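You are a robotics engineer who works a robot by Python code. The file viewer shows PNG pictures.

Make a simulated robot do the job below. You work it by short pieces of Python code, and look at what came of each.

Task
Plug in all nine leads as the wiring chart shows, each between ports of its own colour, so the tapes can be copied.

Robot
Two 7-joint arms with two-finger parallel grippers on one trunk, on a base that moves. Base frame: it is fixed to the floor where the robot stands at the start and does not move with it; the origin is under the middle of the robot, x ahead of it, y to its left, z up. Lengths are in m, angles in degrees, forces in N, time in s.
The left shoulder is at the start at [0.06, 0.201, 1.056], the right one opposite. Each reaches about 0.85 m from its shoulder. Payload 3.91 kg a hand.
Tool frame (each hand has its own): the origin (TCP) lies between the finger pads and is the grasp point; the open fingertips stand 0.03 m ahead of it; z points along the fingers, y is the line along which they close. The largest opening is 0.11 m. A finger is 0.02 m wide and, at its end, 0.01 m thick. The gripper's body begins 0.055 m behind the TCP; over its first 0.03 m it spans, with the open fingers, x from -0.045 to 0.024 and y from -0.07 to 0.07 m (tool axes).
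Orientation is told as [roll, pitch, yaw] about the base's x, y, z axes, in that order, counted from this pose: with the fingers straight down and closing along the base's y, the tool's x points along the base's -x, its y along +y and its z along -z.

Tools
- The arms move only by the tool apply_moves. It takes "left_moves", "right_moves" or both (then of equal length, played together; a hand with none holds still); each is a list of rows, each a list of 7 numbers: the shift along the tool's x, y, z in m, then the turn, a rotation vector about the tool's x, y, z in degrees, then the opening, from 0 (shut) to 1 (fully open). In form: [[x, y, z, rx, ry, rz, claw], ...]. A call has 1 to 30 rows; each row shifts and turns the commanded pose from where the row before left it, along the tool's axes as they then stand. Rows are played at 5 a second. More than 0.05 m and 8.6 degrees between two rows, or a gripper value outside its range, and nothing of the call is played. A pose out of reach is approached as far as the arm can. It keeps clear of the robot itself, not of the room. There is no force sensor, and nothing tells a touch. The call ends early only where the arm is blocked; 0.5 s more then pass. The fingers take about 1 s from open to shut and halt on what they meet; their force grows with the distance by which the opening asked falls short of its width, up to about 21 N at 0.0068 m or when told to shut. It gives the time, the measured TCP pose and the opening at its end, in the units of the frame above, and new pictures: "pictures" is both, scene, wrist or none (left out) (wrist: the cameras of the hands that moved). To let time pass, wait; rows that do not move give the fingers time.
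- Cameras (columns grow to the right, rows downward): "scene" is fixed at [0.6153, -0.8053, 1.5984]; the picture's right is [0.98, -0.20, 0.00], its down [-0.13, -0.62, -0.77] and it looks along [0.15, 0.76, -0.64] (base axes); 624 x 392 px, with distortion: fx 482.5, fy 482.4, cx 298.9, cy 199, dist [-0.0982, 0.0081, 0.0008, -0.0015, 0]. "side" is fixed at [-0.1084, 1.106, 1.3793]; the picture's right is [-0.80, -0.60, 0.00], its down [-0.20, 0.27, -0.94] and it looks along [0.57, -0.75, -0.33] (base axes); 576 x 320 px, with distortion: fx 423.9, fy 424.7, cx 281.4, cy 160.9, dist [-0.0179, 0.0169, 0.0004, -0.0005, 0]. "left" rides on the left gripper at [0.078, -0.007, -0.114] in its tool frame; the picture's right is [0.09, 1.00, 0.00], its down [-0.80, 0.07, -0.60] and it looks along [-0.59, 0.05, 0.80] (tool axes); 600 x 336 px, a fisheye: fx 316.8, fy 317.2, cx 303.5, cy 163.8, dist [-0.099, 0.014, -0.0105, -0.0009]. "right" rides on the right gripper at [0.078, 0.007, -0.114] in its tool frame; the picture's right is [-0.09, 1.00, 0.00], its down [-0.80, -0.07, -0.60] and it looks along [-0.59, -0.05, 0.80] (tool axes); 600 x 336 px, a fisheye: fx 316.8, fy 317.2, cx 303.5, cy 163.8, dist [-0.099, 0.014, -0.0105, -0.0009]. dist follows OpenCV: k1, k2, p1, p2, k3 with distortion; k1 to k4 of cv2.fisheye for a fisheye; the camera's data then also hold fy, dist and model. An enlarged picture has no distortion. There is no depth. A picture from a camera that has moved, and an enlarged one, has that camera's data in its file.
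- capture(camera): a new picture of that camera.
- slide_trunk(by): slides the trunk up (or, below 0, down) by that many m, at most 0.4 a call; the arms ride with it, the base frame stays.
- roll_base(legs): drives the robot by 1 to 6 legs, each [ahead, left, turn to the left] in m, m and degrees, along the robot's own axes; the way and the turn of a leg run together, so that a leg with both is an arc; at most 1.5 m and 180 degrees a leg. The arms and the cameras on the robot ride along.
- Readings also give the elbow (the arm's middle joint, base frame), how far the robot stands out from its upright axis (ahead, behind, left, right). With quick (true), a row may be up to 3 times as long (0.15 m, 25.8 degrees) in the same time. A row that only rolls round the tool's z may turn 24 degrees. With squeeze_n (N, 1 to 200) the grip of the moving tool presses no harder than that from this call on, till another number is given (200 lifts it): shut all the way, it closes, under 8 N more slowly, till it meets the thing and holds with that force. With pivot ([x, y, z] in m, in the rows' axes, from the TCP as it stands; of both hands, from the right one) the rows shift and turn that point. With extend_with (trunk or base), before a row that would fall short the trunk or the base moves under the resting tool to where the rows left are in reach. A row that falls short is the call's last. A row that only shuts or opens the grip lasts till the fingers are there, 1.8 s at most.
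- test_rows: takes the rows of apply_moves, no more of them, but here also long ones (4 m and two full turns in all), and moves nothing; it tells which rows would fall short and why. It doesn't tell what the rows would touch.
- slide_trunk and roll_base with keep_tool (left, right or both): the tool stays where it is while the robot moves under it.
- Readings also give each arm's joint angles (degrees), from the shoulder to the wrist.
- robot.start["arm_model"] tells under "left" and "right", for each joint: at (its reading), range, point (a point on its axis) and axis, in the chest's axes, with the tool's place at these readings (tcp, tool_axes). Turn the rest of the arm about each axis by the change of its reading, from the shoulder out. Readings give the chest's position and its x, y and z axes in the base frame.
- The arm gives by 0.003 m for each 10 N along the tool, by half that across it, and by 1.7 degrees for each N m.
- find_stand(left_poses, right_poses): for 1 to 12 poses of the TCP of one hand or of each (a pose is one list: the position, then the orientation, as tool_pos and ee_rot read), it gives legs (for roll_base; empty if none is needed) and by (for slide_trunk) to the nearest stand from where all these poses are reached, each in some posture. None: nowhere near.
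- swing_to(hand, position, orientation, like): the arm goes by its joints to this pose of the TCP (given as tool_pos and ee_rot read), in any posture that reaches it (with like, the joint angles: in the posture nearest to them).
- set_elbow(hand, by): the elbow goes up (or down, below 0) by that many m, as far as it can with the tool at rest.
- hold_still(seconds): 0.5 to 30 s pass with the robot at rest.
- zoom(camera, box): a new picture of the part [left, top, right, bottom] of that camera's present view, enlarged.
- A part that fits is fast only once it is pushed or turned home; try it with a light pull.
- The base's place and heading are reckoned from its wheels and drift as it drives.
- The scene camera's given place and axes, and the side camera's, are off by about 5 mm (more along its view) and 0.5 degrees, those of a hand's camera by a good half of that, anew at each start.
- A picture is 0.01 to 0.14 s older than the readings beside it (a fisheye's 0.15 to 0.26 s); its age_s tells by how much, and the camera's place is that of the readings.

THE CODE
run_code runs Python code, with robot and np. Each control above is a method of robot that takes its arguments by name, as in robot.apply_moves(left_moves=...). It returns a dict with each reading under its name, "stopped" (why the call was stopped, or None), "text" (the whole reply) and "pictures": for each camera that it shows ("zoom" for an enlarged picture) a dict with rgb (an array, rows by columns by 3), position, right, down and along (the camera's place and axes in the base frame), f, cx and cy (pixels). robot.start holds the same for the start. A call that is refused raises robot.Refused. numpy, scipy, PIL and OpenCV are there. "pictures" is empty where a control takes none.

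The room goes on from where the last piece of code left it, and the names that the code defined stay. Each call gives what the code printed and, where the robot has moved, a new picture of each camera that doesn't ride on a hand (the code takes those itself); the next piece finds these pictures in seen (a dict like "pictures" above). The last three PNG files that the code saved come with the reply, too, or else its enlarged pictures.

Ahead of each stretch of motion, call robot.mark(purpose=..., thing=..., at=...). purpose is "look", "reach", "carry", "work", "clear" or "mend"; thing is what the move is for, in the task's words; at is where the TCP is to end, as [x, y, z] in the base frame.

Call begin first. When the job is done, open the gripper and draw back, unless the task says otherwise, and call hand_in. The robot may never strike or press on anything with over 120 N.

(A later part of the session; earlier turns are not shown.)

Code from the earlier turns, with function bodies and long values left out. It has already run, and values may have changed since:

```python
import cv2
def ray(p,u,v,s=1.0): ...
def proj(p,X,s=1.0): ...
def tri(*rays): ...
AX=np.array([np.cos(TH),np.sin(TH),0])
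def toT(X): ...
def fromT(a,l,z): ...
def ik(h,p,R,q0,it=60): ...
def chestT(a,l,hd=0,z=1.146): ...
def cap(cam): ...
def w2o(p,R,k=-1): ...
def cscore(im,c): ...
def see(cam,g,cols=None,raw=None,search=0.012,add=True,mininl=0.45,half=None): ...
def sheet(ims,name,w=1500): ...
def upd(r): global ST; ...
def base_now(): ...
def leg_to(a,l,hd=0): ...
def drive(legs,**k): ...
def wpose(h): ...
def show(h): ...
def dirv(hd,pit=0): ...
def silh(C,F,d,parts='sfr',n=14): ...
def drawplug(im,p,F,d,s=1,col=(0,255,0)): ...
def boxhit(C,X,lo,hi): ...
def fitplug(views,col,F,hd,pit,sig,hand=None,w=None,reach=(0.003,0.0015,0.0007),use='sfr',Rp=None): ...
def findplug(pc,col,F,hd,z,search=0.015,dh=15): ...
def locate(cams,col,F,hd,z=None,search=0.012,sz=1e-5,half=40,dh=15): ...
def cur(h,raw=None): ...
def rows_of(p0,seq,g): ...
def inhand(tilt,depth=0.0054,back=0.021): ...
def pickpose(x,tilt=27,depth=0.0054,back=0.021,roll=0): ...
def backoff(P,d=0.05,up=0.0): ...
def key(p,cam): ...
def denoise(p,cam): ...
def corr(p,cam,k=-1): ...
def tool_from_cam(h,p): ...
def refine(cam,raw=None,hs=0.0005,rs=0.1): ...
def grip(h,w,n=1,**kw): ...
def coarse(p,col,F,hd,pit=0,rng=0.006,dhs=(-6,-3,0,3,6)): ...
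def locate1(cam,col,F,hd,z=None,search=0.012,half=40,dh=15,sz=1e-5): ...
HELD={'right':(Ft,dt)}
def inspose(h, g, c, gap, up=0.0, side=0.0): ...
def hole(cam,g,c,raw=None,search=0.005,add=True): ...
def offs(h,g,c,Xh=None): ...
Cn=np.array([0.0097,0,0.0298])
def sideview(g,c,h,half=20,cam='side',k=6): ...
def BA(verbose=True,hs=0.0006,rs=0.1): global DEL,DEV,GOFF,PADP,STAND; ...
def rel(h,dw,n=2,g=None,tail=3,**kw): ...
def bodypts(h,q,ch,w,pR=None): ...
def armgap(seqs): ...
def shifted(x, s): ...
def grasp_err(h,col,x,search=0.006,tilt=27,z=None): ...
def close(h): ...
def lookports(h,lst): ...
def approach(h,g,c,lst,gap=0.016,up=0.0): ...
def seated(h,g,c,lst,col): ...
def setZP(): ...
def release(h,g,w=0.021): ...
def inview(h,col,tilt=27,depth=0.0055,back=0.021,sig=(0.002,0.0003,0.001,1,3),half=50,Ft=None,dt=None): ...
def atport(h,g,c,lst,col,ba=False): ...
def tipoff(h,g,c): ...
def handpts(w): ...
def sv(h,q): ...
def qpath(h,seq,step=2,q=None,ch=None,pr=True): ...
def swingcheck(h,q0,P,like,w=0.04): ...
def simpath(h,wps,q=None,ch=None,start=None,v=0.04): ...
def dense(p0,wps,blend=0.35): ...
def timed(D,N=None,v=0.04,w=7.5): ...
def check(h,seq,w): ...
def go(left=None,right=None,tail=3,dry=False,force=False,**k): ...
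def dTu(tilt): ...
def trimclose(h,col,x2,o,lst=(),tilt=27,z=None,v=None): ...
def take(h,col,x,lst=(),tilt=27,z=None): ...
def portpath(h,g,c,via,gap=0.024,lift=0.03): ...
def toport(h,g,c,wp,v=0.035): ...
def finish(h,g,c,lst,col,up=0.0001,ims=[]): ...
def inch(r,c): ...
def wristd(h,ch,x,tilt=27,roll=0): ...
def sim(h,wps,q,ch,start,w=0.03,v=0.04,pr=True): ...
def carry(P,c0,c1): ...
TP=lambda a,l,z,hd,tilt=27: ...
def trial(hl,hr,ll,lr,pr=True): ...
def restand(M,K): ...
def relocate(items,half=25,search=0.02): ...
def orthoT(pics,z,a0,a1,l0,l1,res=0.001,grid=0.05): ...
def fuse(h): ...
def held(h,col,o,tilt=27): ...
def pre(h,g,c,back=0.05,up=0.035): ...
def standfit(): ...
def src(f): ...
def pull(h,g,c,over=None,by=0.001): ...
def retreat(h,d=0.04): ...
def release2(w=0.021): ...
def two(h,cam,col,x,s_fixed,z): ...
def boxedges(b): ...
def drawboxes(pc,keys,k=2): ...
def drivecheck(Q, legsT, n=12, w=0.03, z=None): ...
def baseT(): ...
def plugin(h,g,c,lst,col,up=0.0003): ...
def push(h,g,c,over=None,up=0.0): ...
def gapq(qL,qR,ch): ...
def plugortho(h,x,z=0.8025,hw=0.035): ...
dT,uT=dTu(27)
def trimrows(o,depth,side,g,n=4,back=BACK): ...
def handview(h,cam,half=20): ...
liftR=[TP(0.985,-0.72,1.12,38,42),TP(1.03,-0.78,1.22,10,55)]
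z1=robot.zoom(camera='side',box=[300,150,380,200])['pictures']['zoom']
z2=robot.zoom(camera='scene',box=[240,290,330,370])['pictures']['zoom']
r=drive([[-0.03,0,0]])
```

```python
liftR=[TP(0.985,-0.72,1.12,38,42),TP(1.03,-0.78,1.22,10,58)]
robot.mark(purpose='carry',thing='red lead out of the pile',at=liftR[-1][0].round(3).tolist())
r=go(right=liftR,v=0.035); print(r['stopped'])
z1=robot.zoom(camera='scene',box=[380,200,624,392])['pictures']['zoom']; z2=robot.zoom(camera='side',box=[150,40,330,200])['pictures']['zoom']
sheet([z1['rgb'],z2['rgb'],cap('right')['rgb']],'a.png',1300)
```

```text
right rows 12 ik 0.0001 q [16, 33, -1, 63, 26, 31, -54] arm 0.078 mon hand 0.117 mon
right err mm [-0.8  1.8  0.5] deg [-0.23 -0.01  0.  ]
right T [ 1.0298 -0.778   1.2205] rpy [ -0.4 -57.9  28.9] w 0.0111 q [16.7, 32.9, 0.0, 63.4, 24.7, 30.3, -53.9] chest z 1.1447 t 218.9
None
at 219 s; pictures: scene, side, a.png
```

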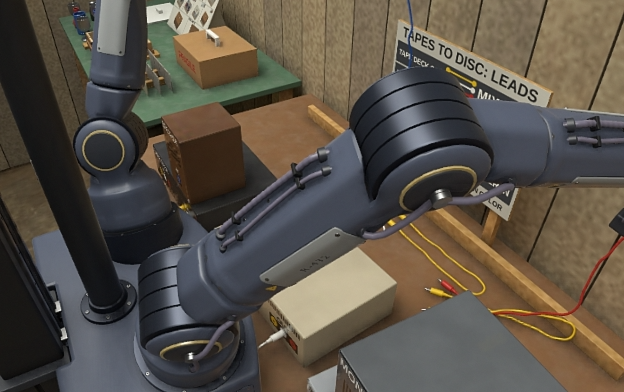

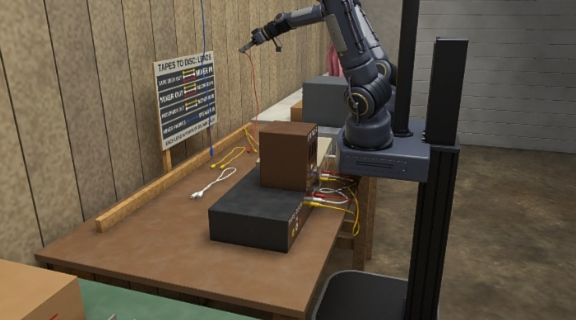

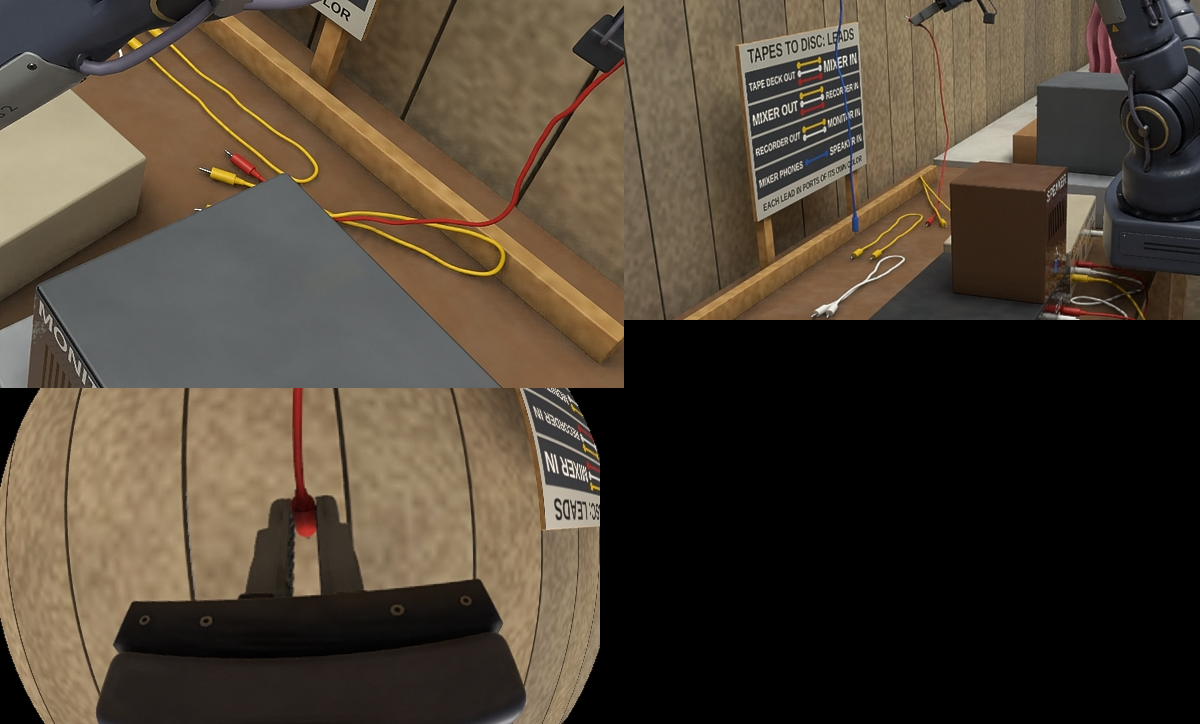

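```python
z1=robot.zoom(camera='scene',box=[485,285,595,355])['pictures']['zoom']; z2=robot.zoom(camera='side',box=[225,100,295,170])['pictures']['zoom']
sheet([cv2.resize(z1['rgb'],None,fx=2,fy=2,interpolation=cv2.INTER_CUBIC),cv2.resize(z2['rgb'],None,fx=2,fy=2,interpolation=cv2.INTER_CUBIC)],'a.png',1300)
```

```text
at 219 s; pictures: a.png
```

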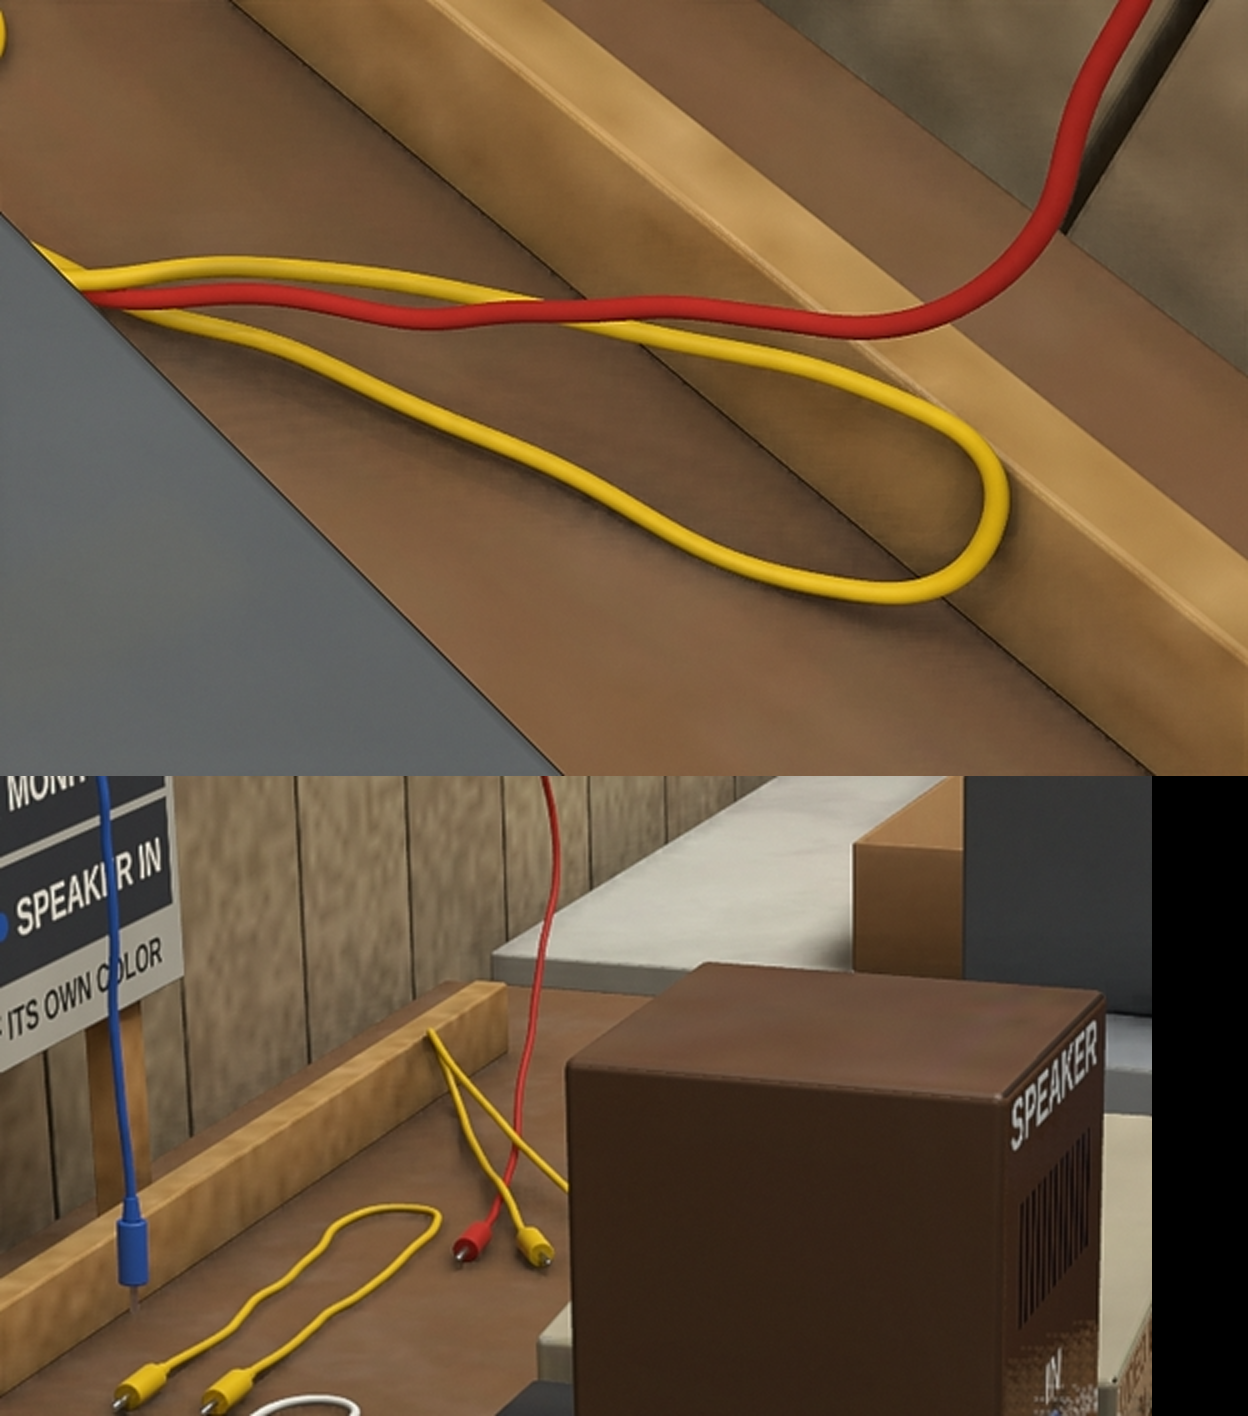

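```python
liftR=[TP(1.015,-0.73,1.33,5,68),TP(1.0,-0.67,1.43,0,75),TP(0.985,-0.64,1.53,0,80)]
robot.mark(purpose='carry',thing='red lead out of the pile',at=liftR[-1][0].round(3).tolist())
r=go(right=liftR,v=0.03); print(r['stopped'])
z1=robot.zoom(camera='scene',box=[380,160,624,392])['pictures']['zoom']; z2=robot.zoom(camera='side',box=[150,40,330,200])['pictures']['zoom']
sheet([z1['rgb'],z2['rgb']],'a.png',1300)
```

```text
right rows 14 ik 0.0001 q [-34, 21, -35, 54, -4, 29, -5] arm 0.108 mon hand 0.121 wall
right err mm [-1.7 -0.1  1.6] deg [ 0.27  0.19 -0.38]
right T [ 0.9834 -0.6396  1.5316] rpy [  1.8 -79.9  16.4] w 0.0111 q [-34.9, 21.2, -35.7, 53.3, -3.8, 29.7, -4.1] chest z 1.1447 t 222.4
None
at 223 s; pictures: scene, side, a.png
```

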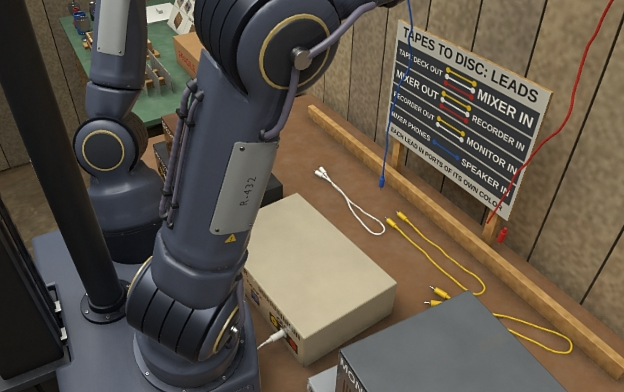

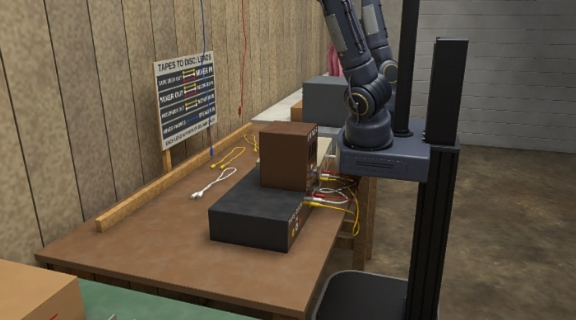

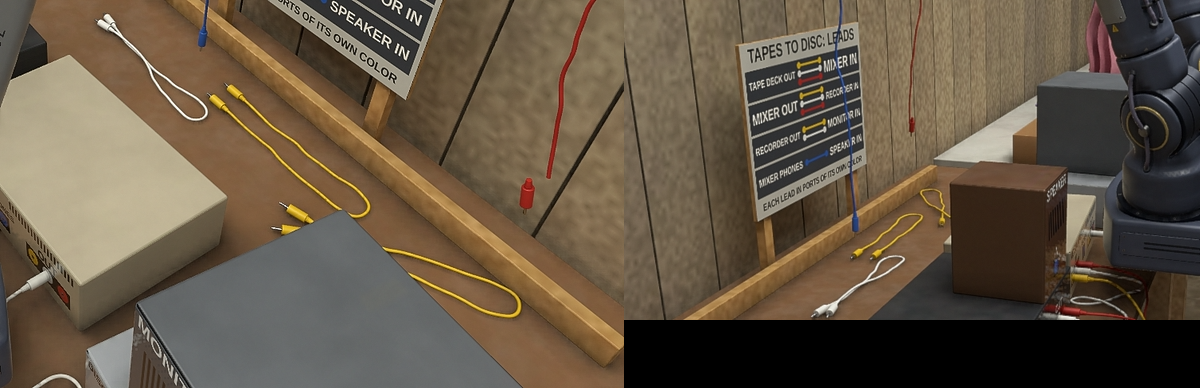

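```python
upd(robot.hold_still(seconds=1.0))
a=cap('scene'); b=cap('side')
def blob(p,col,box):
    s=cscore(p['rgb'],col); x0,y0,x1,y1=box; m=cv2.GaussianBlur(s,(0,0),2)[y0:y1,x0:x1]; i=np.unravel_index(m.argmax(),m.shape); return i[1]+x0,i[0]+y0
sheet([a['rgb'],b['rgb']],'a.png',1300)
ub,vb=blob(a,'b',(340,150,420,230)); u2,v2=blob(b,'b',(185,135,235,175)); print(ub,vb,u2,v2); X,e=tri(ray(corr(a,'scene'),ub,vb),ray(corr(b,'side'),u2,v2)); print(toT(X),e)
ub,vb=blob(a,'r',(440,200,580,290)); u2,v2=blob(b,'r',(220,95,275,140)); print(ub,vb,u2,v2); X,e=tri(ray(corr(a,'scene'),ub,vb),ray(corr(b,'side'),u2,v2)); print(toT(X),e)
```

```text
381 180 211 151
[ 0.9619 -0.2517  0.8921] [0.0002, 0.0002]
548 270 243 103
[ 1.0066 -0.6881  0.9713] [0.0137, 0.0137]
at 227 s; pictures: scene, side, a.png
```

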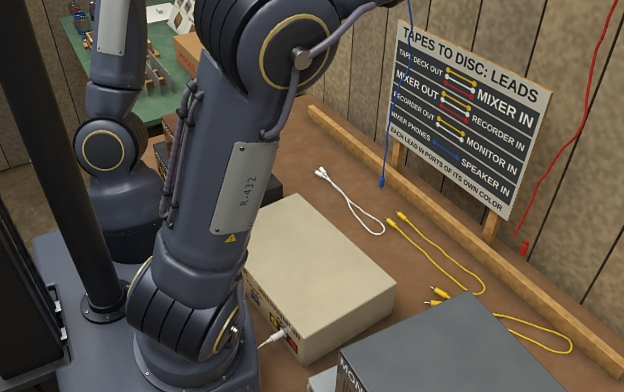

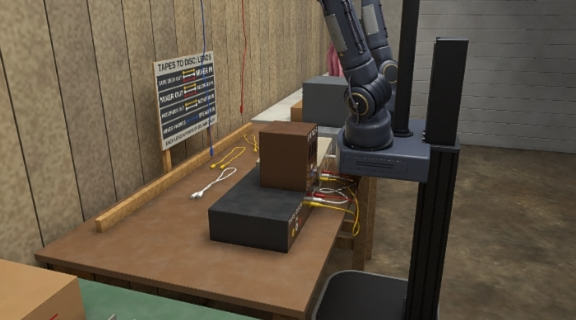

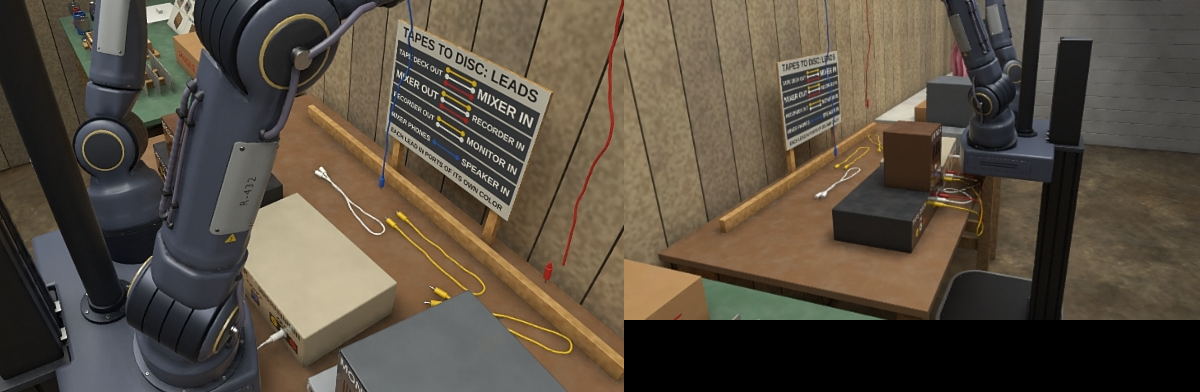

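```python
b0=baseT(); print(b0)
hl=[TP(b0[0]+0.69,-0.265,1.565,0,90)]; hr=[TP(b0[0]+0.69,-0.47,1.535,0,88)]
seqs=go(left=hl,right=hr,dry=True,N=8); armgap(seqs); qL=qpath('left',seqs['left'],3); qR=qpath('right',seqs['right'],3)
NEAR=(0.0,-0.378,0); drivecheck(dict(left=qL,right=qR),[b0,NEAR])
c0=chestT(*b0,1.1447); c1=chestT(*NEAR,1.1447); SL=carry(hl[-1],c0,c1); SR=carry(hr[-1],c0,c1); print(toT(SL[0]),toT(SR[0]))
def layL(): return [TP(0.68,-0.265,1.50,0,78),TP(0.59,-0.255,1.35,0,50),TP(0.48,-0.20,1.17,0,30),TP(0.42,-0.10,1.04,0,27),pre('left','spk_in','b')]
def layR(): return [TP(0.68,-0.47,1.46,0,76),TP(0.59,-0.48,1.31,0,50),TP(0.48,-0.53,1.11,0,30),TP(0.42,-0.65,0.97,-2,27),pre('right','rec_in','r')]
qL2,_=sim('left',layL(),qL,c1,SL); qR2,_=sim('right',layR(),qR,c1,SR); print(gapq(qL2,qR2,c1))
```

```text
(0.3301345508290313, -0.3778000953912789, -1.0566348009901887)
left rows 8 ik 0.0001 q [-26, 31, 3, 45, -68, 32, 43] arm 0.106 spk hand 0.14 wall
right rows 8 ik 0.0 q [-52, 40, -53, 48, -13, 21, 22] arm 0.122 mon hand 0.139 wall
every row is in reach
arm gap 0.087
0 [-21, 22, 9, 60, -56, 37, 33] 0.0 sv 0.055
3 [-24, 25, 6, 54, -62, 35, 38] 0.0 sv 0.05
6 [-26, 30, 4, 46, -68, 32, 42] 0.0 sv 0.045
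7 [-26, 31, 3, 45, -68, 32, 43] 0.0001 sv 0.044
0 [-36, 22, -36, 54, -5, 29, -3] 0.0 sv 0.053
3 [-46, 29, -45, 53, -11, 23, 10] 0.0 sv 0.054
6 [-52, 38, -52, 49, -13, 21, 21] 0.0 sv 0.056
7 [-52, 40, -53, 48, -13, 21, 22] 0.0 sv 0.056
{'leftarm': (0.107, 'spk'), 'lefthand': (0.142, 'wall'), 'rightarm': (0.125, 'mon'), 'righthand': (0.142, 'wall')}
[ 0.6878 -0.2525  1.565 ] [ 0.6916 -0.4575  1.535 ]
left q [17, 19, -6, 124, -46, 7, 18] err 0.0 minsv 0.021 endsv 0.021 dq 4.0 N 20 arm 0.112 spk hand 0.081 spk
right q [6, 39, -24, 123, -24, -15, 3] err 0.0 minsv 0.046 endsv 0.051 dq 5.5 N 22 arm 0.109 mon hand 0.087 mon
0.358
at 231 s; pictures: scene, side
```

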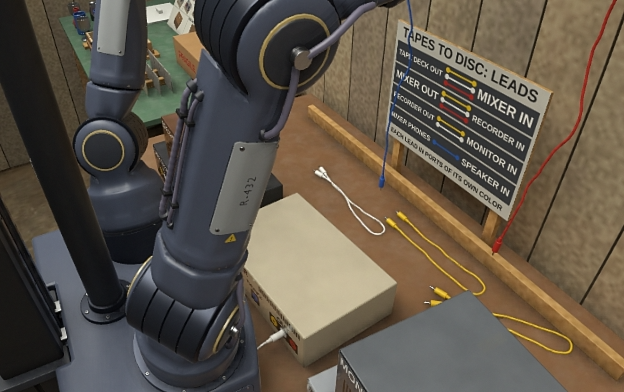

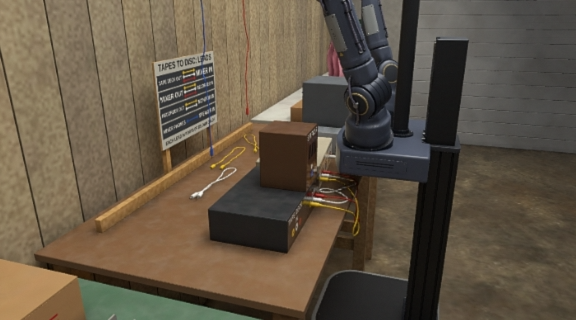

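```python
for a in(0.0,-0.03,-0.06):
  for l in(-0.378,-0.42):
    c1=chestT(a,l,0,1.1447); print('--',a,l)
    SL=TP(0.68,-0.26,1.56,0,92); SR=TP(0.68,-0.46,1.53,0,90)
    qL_,e1=ik('left',c1[1].T@(SL[0]-c1[0]),c1[1].T@SL[1],qL); qR_,e2=ik('right',c1[1].T@(SR[0]-c1[0]),c1[1].T@SR[1],qR); print(qL_.round(),qR_.round(),round(e1,3),round(e2,3))
    qL2,_=sim('left',layL()+[inspose('left','spk_in','b',0.01)],qL_,c1,SL); qR2,_=sim('right',layR()+[inspose('right','rec_in','r',0.01)],qR_,c1,SR)
```

```text
-- 0.0 -0.378
[-28.  29.  -0.  50. -73.  28.  50.] [-57.  40. -59.  54. -15.  16.  27.] 0.0 0.0
left q [14, 31, -7, 112, -46, 6, 20] err 0.0 minsv 0.022 endsv 0.031 dq 3.3 N 22 arm 0.044 spk hand 0.022 spk
right q [9, 49, -19, 109, -23, -10, 5] err 0.0 minsv 0.045 endsv 0.054 dq 5.7 N 23 arm 0.045 mon hand 0.023 mon
-- 0.0 -0.42
[-22.  26.   2.  52. -69.  25.  45.] [-59.  44. -61.  50. -15.  20.  32.] 0.0 0.0
left q [24, 31, -1, 109, -27, 8, -5] err 0.0 minsv 0.026 endsv 0.041 dq 4.5 N 22 arm 0.044 spk hand 0.022 spk
right q [-3, 52, -26, 112, -23, -13, 14] err 0.0 minsv 0.055 endsv 0.059 dq 5.0 N 23 arm 0.045 mon hand 0.023 mon
-- -0.03 -0.378
[-25.  35.   3.  40. -68.  29.  42.] [-49.  43. -53.  45. -12.  19.  24.] 0.0 0.0
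left q [17, 34, -2, 106, -46, 10, 20] err 0.0 minsv 0.027 endsv 0.035 dq 3.7 N 22 arm 0.044 spk hand 0.022 spk
right q [10, 50, -16, 103, -17, -5, -1] err 0.0 minsv 0.049 endsv 0.058 dq 5.2 N 23 arm 0.045 mon hand 0.023 mon
-- -0.03 -0.42
[-19.  32.   6.  42. -64.  26.  37.] [-51.  48. -56.  40. -12.  23.  29.] 0.0 0.0
left q [26, 34, 2, 103, -33, 12, 2] err 0.0 minsv 0.032 endsv 0.044 dq 3.6 N 22 arm 0.044 spk hand 0.022 spk
right q [0, 53, -22, 106, -18, -8, 8] err 0.0 minsv 0.055 endsv 0.061 dq 4.6 N 23 arm 0.045 mon hand 0.023 mon
-- -0.06 -0.378
[-22.  43.   8.  27. -63.  31.  32.] [-40.  48. -47.  32.  -9.  23.  21.] 0.0 0.0
left q [19, 38, 3, 100, -46, 15, 20] err 0.0 minsv 0.033 endsv 0.041 dq 5.0 N 22 arm 0.044 spk hand 0.022 spk
right q [10, 52, -15, 97, -12, -1, -5] err 0.0 minsv 0.05 endsv 0.062 dq 4.6 N 23 arm 0.045 mon hand 0.023 mon
-- -0.06 -0.42
[-17.  40.  10.  30. -59.  29.  27.] [-42.  53. -51.  26.  -9.  28.  26.] 0.0 0.0
left q [27, 38, 6, 96, -37, 17, 5] err 0.0 minsv 0.038 endsv 0.048 dq 4.6 N 22 arm 0.044 spk hand 0.022 spk
right q [1, 54, -20, 99, -13, -3, 3] err 0.0 minsv 0.044 endsv 0.064 dq 4.8 N 23 arm 0.045 mon hand 0.023 mon
at 231 s; pictures: none, as the robot has not moved
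```

```python
NEAR=(-0.02,-0.42,0)
c0=chestT(*b0,1.1447); c1=chestT(*NEAR,1.1447)
hl=[carry(TP(0.68,-0.265,1.565,0,92),c1,c0)]; hr=[carry(TP(0.68,-0.465,1.535,0,90),c1,c0)]; print(toT(hl[0][0]),toT(hr[0][0]))
robot.mark(purpose='carry',thing='blue lead and red lead over the mixer',at=fromT(0.68,-0.465,1.535).round(3).tolist())
r=go(left=hl,right=hr,N=9,tail=0); print(r['stopped'])
r=drive([leg_to(*NEAR)]); print(r['stopped']); show('left');show('right')
```

```text
[ 1.0329 -0.2357  1.565 ] [ 1.0292 -0.4357  1.535 ]
left rows 9 ik 0.0001 q [-21, 30, 4, 45, -65, 27, 39] arm 0.106 spk hand 0.126 wall
right rows 9 ik 0.0 q [-53, 46, -57, 43, -13, 22, 29] arm 0.122 mon hand 0.13 wall
left err mm [-0.4 -2.9  0.7] deg [-0.1  -0.03  0.3 ]
left T [ 1.0316 -0.2383  1.5657] rpy [-177.   -88.  -165.2] w 0.0114 q [-22.3, 30.1, 3.1, 45.0, -65.2, 26.7, 40.0] chest z 1.1442 t 235.7
right err mm [ 0.9 -2.5 -0.6] deg [-0.02 -0.2   0.1 ]
right T [ 1.0293 -0.4384  1.5344] rpy [-157.   -89.8  174.6] w 0.0111 q [-53.4, 44.9, -56.8, 44.0, -13.5, 21.3, 28.8] chest z 1.1442 t 235.7
None
base [-0.0101 -0.4251  0.    ] 0.64 t 238.5
None
left T [ 0.6836 -0.2672  1.5668] rpy [-177.3  -87.9 -163.6] w 0.0114 q [-22.3, 30.1, 3.2, 45.1, -65.2, 26.7, 39.9] chest z 1.1445 t 238.5
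right T [ 0.6869 -0.4662  1.5351] rpy [-163.6  -89.9 -177. ] w 0.0111 q [-53.5, 44.8, -56.9, 44.1, -13.5, 21.3, 28.9] chest z 1.1445 t 238.5
at 239 s; pictures: scene, side
```

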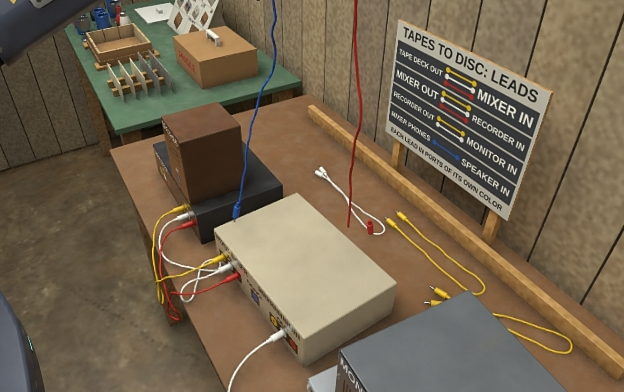

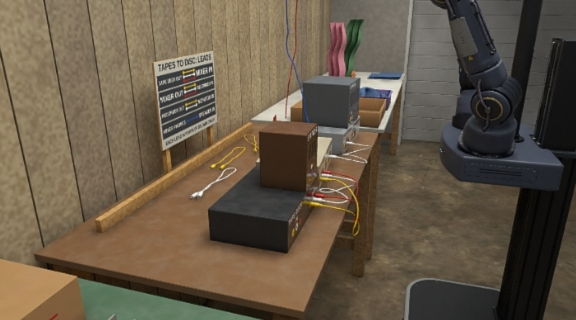

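```python
upd(robot.hold_still(seconds=12))
def hang(col,h,n=6):
    out=[]
    for i in range(n):
        a=cap('scene'); s=cv2.GaussianBlur(cscore(a['rgb'],col),(0,0),2.0); p=cur(h)[0]; u,v=proj(corr(a,'scene'),[p[0],p[1],0.96])[0].astype(int)
        m=s[max(v-60,0):v+50,u-60:u+60]; j=np.unravel_index(m.argmax(),m.shape); out.append((int(j[1]+u-60),int(j[0]+max(v-60,0)))); robot.hold_still(seconds=0.5)
    print(col,out); return out
ob_=hang('b','left',4); or2=hang('r','right',4); upd(robot.hold_still(seconds=0.5))
```

```text
b [(277, 195), (277, 195), (277, 195), (277, 195)]
r [(339, 249), (339, 249), (339, 249), (339, 249)]
at 259 s; pictures: scene, side
```

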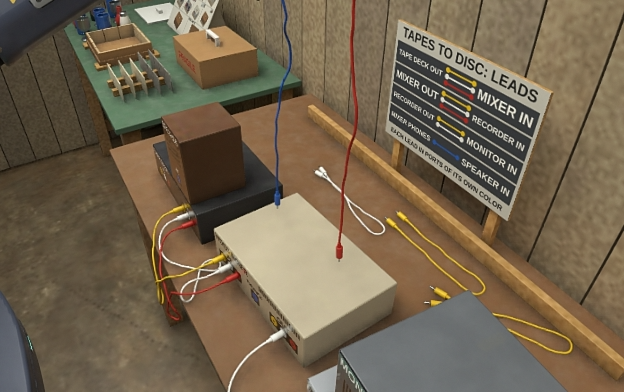

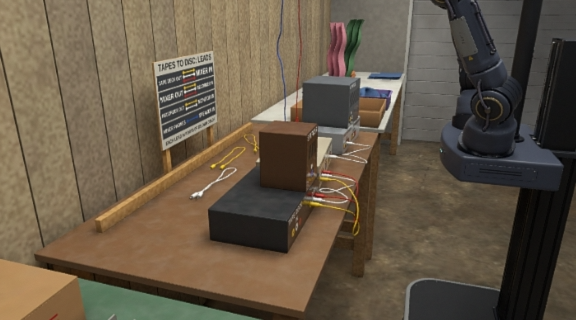

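```python
cs=corr(cap('scene'),'scene')
for h,uv in(('left',(277.5,208)),('right',(339,262))):
    p=cur(h)[0]; X,e=tri(ray(cs,*uv),(p,np.array([0,0,1.]))); print(h,toT(X),e)
def layL(): return [TP(0.68,-0.267,1.515,0,80)+(0.7,),TP(0.59,-0.262,1.36,0,52),TP(0.48,-0.22,1.18,0,30),TP(0.42,-0.11,1.04,0,27),pre('left','spk_in','b')]
def layR(): return [TP(0.68,-0.466,1.475,0,78)+(0.7,),TP(0.59,-0.47,1.32,0,50),TP(0.48,-0.51,1.12,0,30),TP(0.42,-0.64,0.98,-2,27),pre('right','rec_in','r')]
seqs=go(left=layL(),right=layR(),dry=True,v=0.04); armgap(seqs); qpath('left',seqs['left'],3); qpath('right',seqs['right'],3)
```

```text
left [ 0.6789 -0.2648  0.9357] [0.0065, 0.0065]
right [ 0.689  -0.4679  0.9502] [0.0016, 0.0016]
left rows 23 ik 0.0001 q [31, 20, 5, 118, -27, 10, -8] arm 0.112 spk hand 0.084 spk
right rows 23 ik 0.0 q [-8, 44, -31, 125, -21, -17, 12] arm 0.109 mon hand 0.087 mon
every row is in reach
arm gap 0.082
0 [-22, 30, 4, 45, -64, 28, 38] 0.0 sv 0.041
3 [-19, 27, 7, 54, -57, 36, 34] 0.0 sv 0.052
6 [-17, 20, 9, 69, -50, 45, 33] 0.0 sv 0.066
9 [-13, 14, 9, 84, -44, 48, 32] 0.0 sv 0.071
12 [-9, 10, 8, 98, -39, 45, 31] 0.0 sv 0.069
15 [-2, 8, 4, 112, -37, 37, 26] 0.0 sv 0.056
18 [9, 10, -1, 121, -36, 21, 15] 0.0 sv 0.035
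21 [28, 19, 3, 119, -28, 11, -5] 0.0 sv 0.03
22 [31, 20, 5, 118, -27, 10, -8] 0.0 sv 0.031
0 [-54, 44, -56, 45, -13, 22, 28] 0.0 sv 0.057
3 [-58, 41, -54, 55, -13, 29, 27] 0.0 sv 0.065
6 [-64, 36, -53, 71, -12, 37, 26] 0.0 sv 0.074
9 [-67, 32, -53, 88, -12, 37, 27] 0.0 sv 0.078
12 [-66, 31, -52, 103, -11, 31, 27] 0.0 sv 0.078
15 [-58, 30, -51, 119, -11, 17, 23] 0.0 sv 0.068
18 [-37, 32, -43, 128, -13, -1, 15] 0.0 sv 0.057
21 [-11, 42, -32, 126, -20, -16, 12] 0.0 sv 0.058
22 [-8, 44, -31, 125, -21, -17, 12] 0.0 sv 0.059
at 259 s; pictures: scene, side
```

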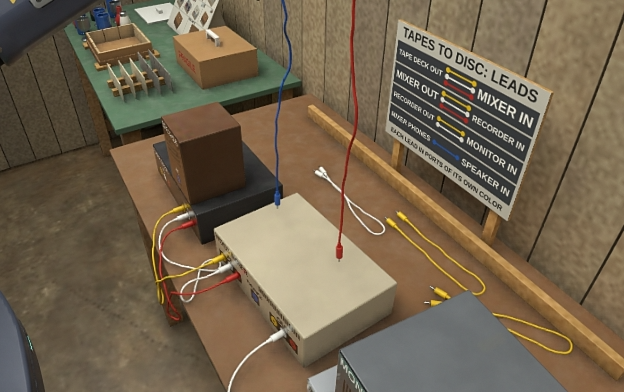

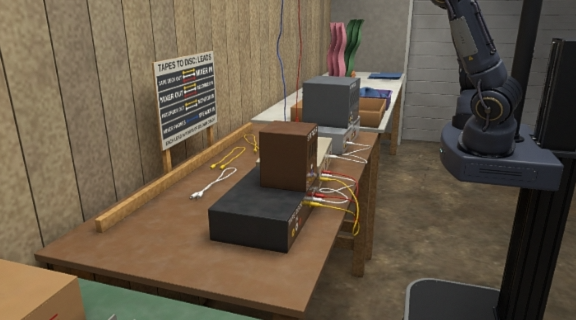

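```python
robot.mark(purpose='carry',thing='blue lead to the speaker IN, red lead to the recorder IN',at=layR()[-1][0].round(3).tolist())
r=go(left=layL(),right=layR(),v=0.04); print(r['stopped'])
sheet([cap('left')['rgb'],cap('right')['rgb']],'a.png',1200)
```

```text
left rows 23 ik 0.0001 q [31, 20, 5, 118, -27, 10, -8] arm 0.112 spk hand 0.084 spk
right rows 23 ik 0.0 q [-8, 44, -31, 125, -21, -17, 12] arm 0.109 mon hand 0.087 mon
left err mm [-3.1 -1.3 -1.6] deg [-0.11 -0.24 -0.08]
left T [ 0.4239 -0.0489  0.9905] rpy [ -0.2 -27.3  18.6] w 0.0114 q [31.6, 19.9, 4.2, 118.3, -26.0, 9.7, -9.1] chest z 1.1442 t 264.6
right err mm [-3.6  3.  -1.1] deg [-0.15  0.22  0.12]
right T [ 0.4272 -0.7005  0.8953] rpy [ -0.1 -26.8  15.3] w 0.0111 q [-8.8, 43.7, -31.4, 125.4, -20.5, -17.3, 11.4] chest z 1.1442 t 264.6
None
at 265 s; pictures: scene, side, a.png
```

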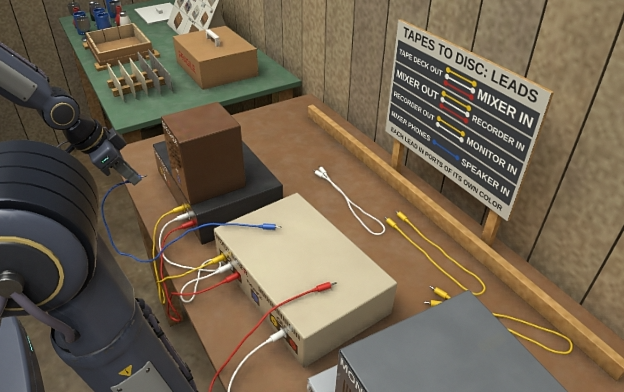

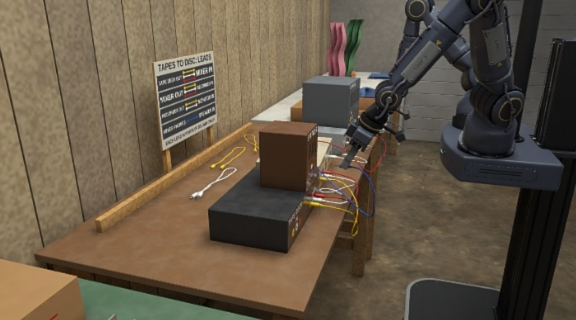

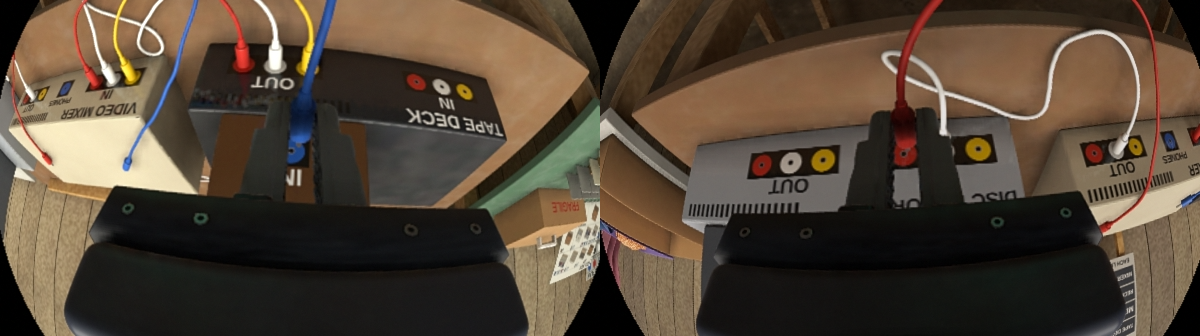

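```python
rl=cap('left'); rr_=cap('right')
ims=[see('left',g,c,raw=rl,search=0.016) for g,c in[('deck_in',None),('mix_ph',None),('mix_out','y')]]+[see('right',g,c,raw=rr_,search=0.016) for g,c in[('rec_out',None),('rec_in','y'),('mix_out','r'),('mix_out','y'),('mix_ph',None)]]
standfit()
for g,c in[('deck_in',None),('mix_ph',None),('mix_out','y')]: see('left',g,c,raw=rl,search=0.006,add=False)
for g,c in[('rec_out',None),('rec_in','y'),('mix_out','r'),('mix_out','y'),('mix_ph',None)]: see('right',g,c,raw=rr_,search=0.006,add=False)
sheet(ims,'a.png',1900)
```

```text
left deck_in [('y', 6.36, 4.22, 10.97, 1.0), ('w', 5.83, 4.2, 10.94, 1.0), ('r', 5.28, 4.17, 10.92, 1.0)]
left mix_ph [('b', -1.98, 3.8, 10.95, 1.0)]
left mix_out [('y', -3.11, 3.73, 10.9, 1.0)]
right rec_out [('y', 1.94, 2.02, 10.91, 1.0), ('w', 1.4, 2.02, 10.91, 1.0), ('r', 0.87, 2.04, 10.89, 1.0)]
right rec_in [('y', 4.07, 2.08, 10.89, 1.0)]
right mix_out [('r', 5.72, 1.38, 10.93, 1.0)]
right mix_out [('y', 6.42, 1.42, 10.9, 1.0)]
right mix_ph [('b', 7.43, 1.38, 10.97, 1.0)]
stand [-0.0011 -0.002  -0.0051] cost 1.0 n 12 base [-0.0137 -0.422   0.    ] 0.66
left deck_in [('y', -0.07, 0.09, 11.15, 1.0), ('w', -0.03, 0.04, 11.13, 1.0), ('r', -0.0, 0.04, 11.1, 1.0)]
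left mix_ph [('b', -0.05, 0.07, 11.12, 1.0)]
left mix_out [('y', -0.09, -0.03, 11.06, 1.0)]
right rec_out [('y', -0.04, 0.05, 11.09, 1.0), ('w', -0.07, 0.06, 11.09, 1.0), ('r', -0.08, 0.08, 11.08, 1.0)]
right rec_in [('y', -0.04, 0.05, 11.07, 1.0)]
right mix_out [('r', 0.04, 0.08, 11.07, 1.0)]
right mix_out [('y', -0.06, -0.0, 11.03, 1.0)]
right mix_ph [('b', -0.01, -0.05, 11.1, 1.0)]
at 265 s; pictures: a.png
```

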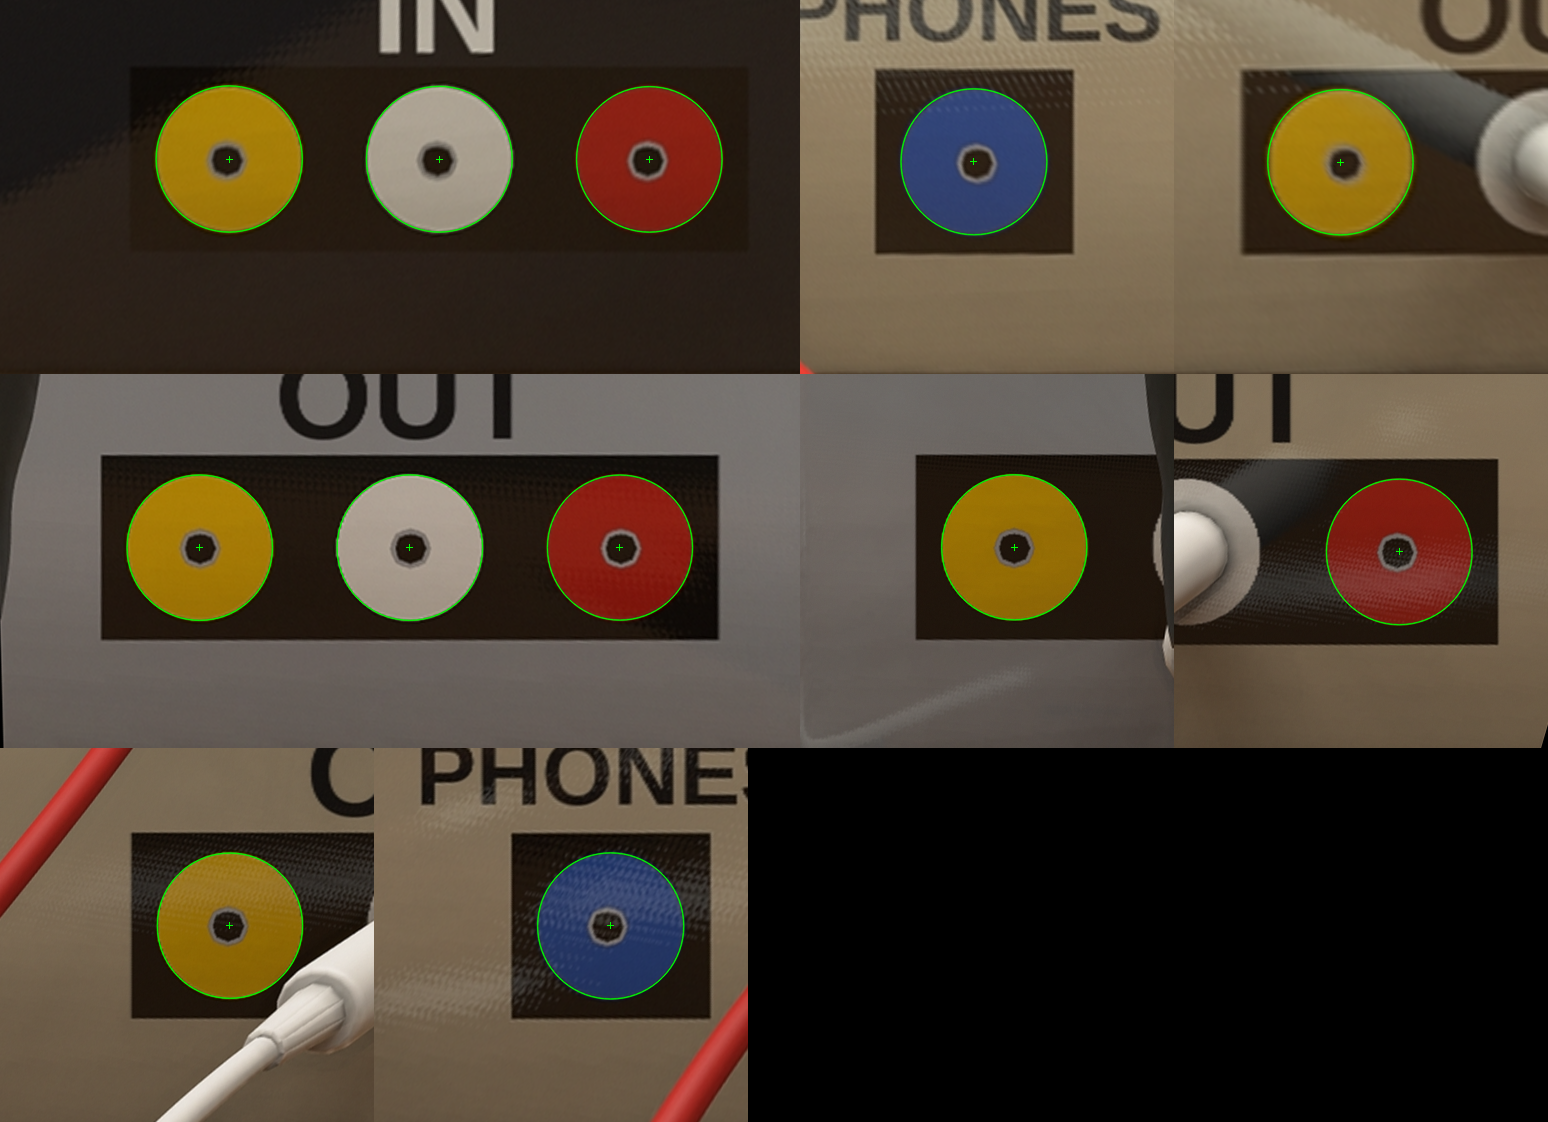

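```python
Ft,dt,v=inview('left','b',Ft=HELD['left'][0],dt=HELD['left'][1],sig=(0.002,0.0003,0.0002,1,0.7)); HELD['left']=(Ft,dt); print((Ft-Cn)@dT,(Ft-Cn)@uT)
a,b=handview('left','scene',half=16); sheet([b,v],'a.png',1900)
```

```text
left in hand: dF(along,side,up) mm [-0.18  0.08 -0.07] dyaw 0.41 dpitch 0.0 [43]
0.02083369768182242 0.005167409815582748
at 265 s; pictures: a.png
```

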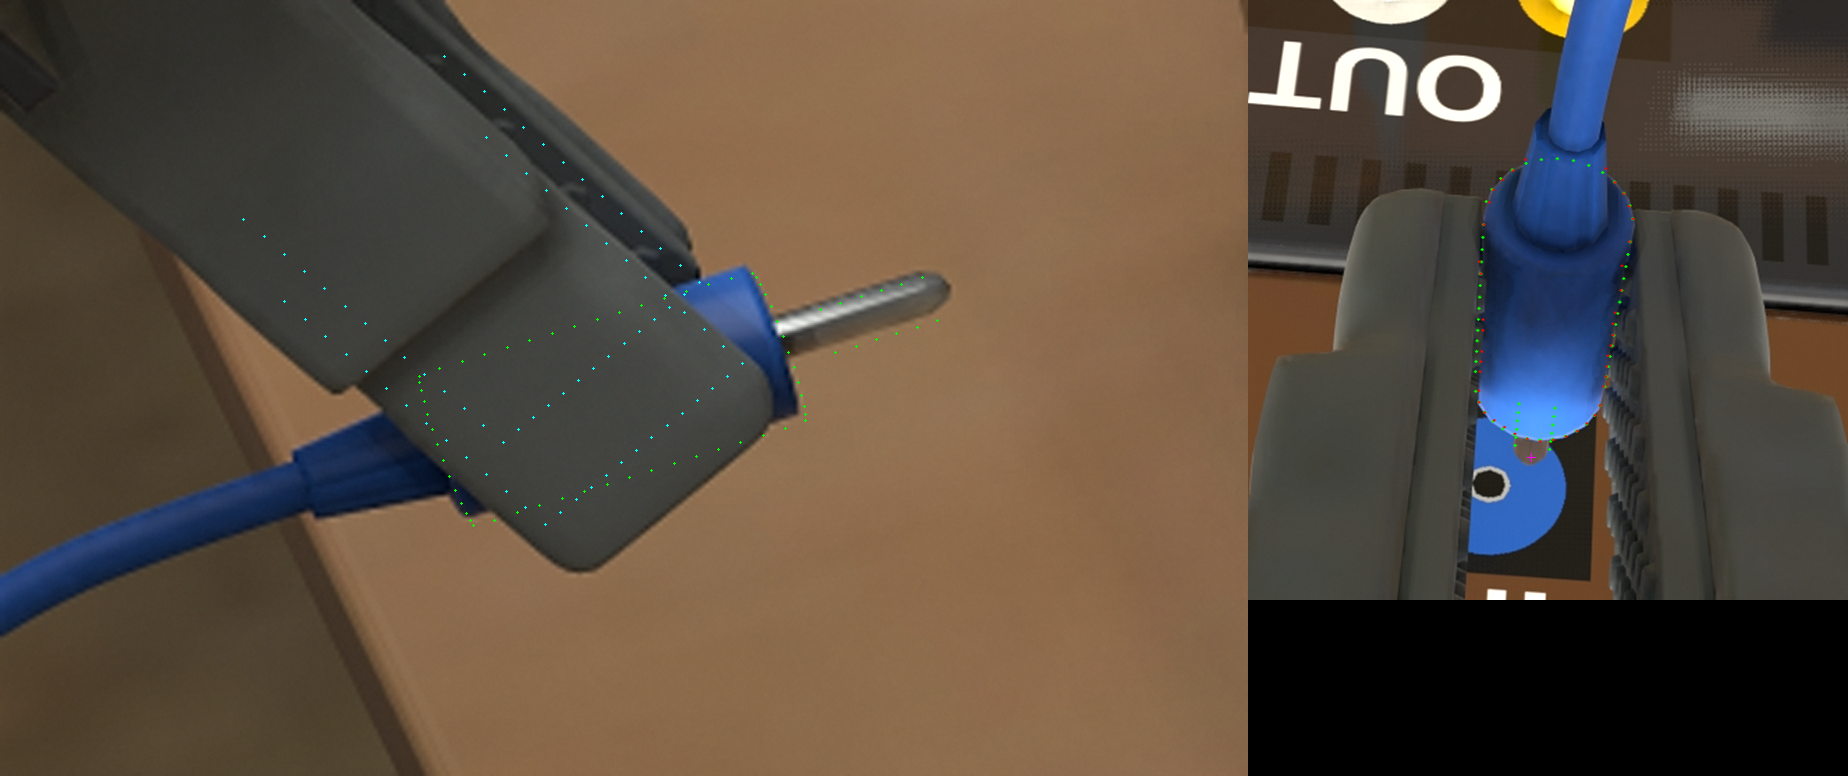

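```python
Ft,dt,v=inview('right','r',Ft=HELD['right'][0],dt=HELD['right'][1],sig=(0.002,0.0003,0.0002,1,0.7)); HELD['right']=(Ft,dt)
wl=portpath('left','spk_in','b',[],lift=0); wr=portpath('right','rec_in','r',[],lift=0)
robot.mark(purpose='carry',thing='blue lead to the speaker IN, red lead to the recorder IN',at=wr[-1][0].round(3).tolist())
r=go(left=wl,right=wr,v=0.025,tail=4); print(r['stopped'])
LS=[('deck_in',None),('mix_ph',None)]; LRr=[('rec_out',None),('rec_in','y'),('mix_out','r')]
i1=atport('left','spk_in','b',LS,'b'); i2=atport('right','rec_in','r',LRr,'r'); sheet([i1[0],i1[1],i1[2],i2[0],i2[1],i2[2]],'a.png',1950)
```

```text
right in hand: dF(along,side,up) mm [-0.04  0.14 -0.17] dyaw 0.11 dpitch -1.09 [37]
left rows 5 ik 0.0001 q [25, 31, -1, 108, -27, 9, -5] arm 0.058 spk hand 0.035 spk
right rows 5 ik 0.0001 q [-3, 52, -27, 113, -22, -15, 13] arm 0.062 mon hand 0.039 mon
left err mm [ 2.1 -2.1  0.4] deg [-0.11 -0.24  0.35]
left T [ 0.4787 -0.0513  0.9575] rpy [ -0.2 -27.3  18.6] w 0.0114 q [23.5, 31.0, -1.3, 108.1, -26.9, 9.0, -4.5] chest z 1.1442 t 266.6
right err mm [1.5 0.5 1.6] deg [ 0.04 -0.15 -0.11]
right T [ 0.4806 -0.7077  0.8626] rpy [  0.  -28.3  14.9] w 0.0111 q [-3.2, 51.9, -26.9, 112.9, -21.0, -15.6, 13.0] chest z 1.1442 t 266.6
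None
left spk_in b hole off right,up mm -0.18 0.56 r 2.26 q 1.0
left deck_in [('y', -1.76, -0.51, 11.27, 1.0), ('w', -1.47, -0.5, 11.23, 1.0), ('r', -1.2, -0.47, 11.22, 1.0)]
left mix_ph [('b', 0.19, 0.57, 11.11, 1.0)]
refine left [ 0.59  0.43 -1.16] [ 0.01 -0.07 -0.12] res 0.05
left in hand: dF(along,side,up) mm [ 0.01 -0.08 -0.15] dyaw -0.19 dpitch -0.29 [44]
left tip to port: along -7.32 left -1.53 up 0.99 | yaw 0.07 pitch -0.14
right rec_in r hole off right,up mm 0.32 0.18 r 2.25 q 1.0
right rec_out [('y', -0.27, 0.21, 11.02, 1.0), ('w', -0.55, 0.25, 11.01, 1.0), ('r', -0.81, 0.28, 11.02, 1.0)]
right rec_in [('y', 0.61, 0.13, 11.02, 1.0)]
right mix_out [('r', 1.21, -0.26, 11.02, 1.0)]
refine right [-1.33 -0.04  0.43] [ 0.05 -0.01 -0.04] res 0.09
right in hand: dF(along,side,up) mm [ 0.35 -0.11 -0.29] dyaw -0.06 dpitch -0.65 [43]
right tip to port: along -8.53 left -0.34 up -0.12 | yaw -0.2 pitch -0.44
at 267 s; pictures: scene, side, a.png
```

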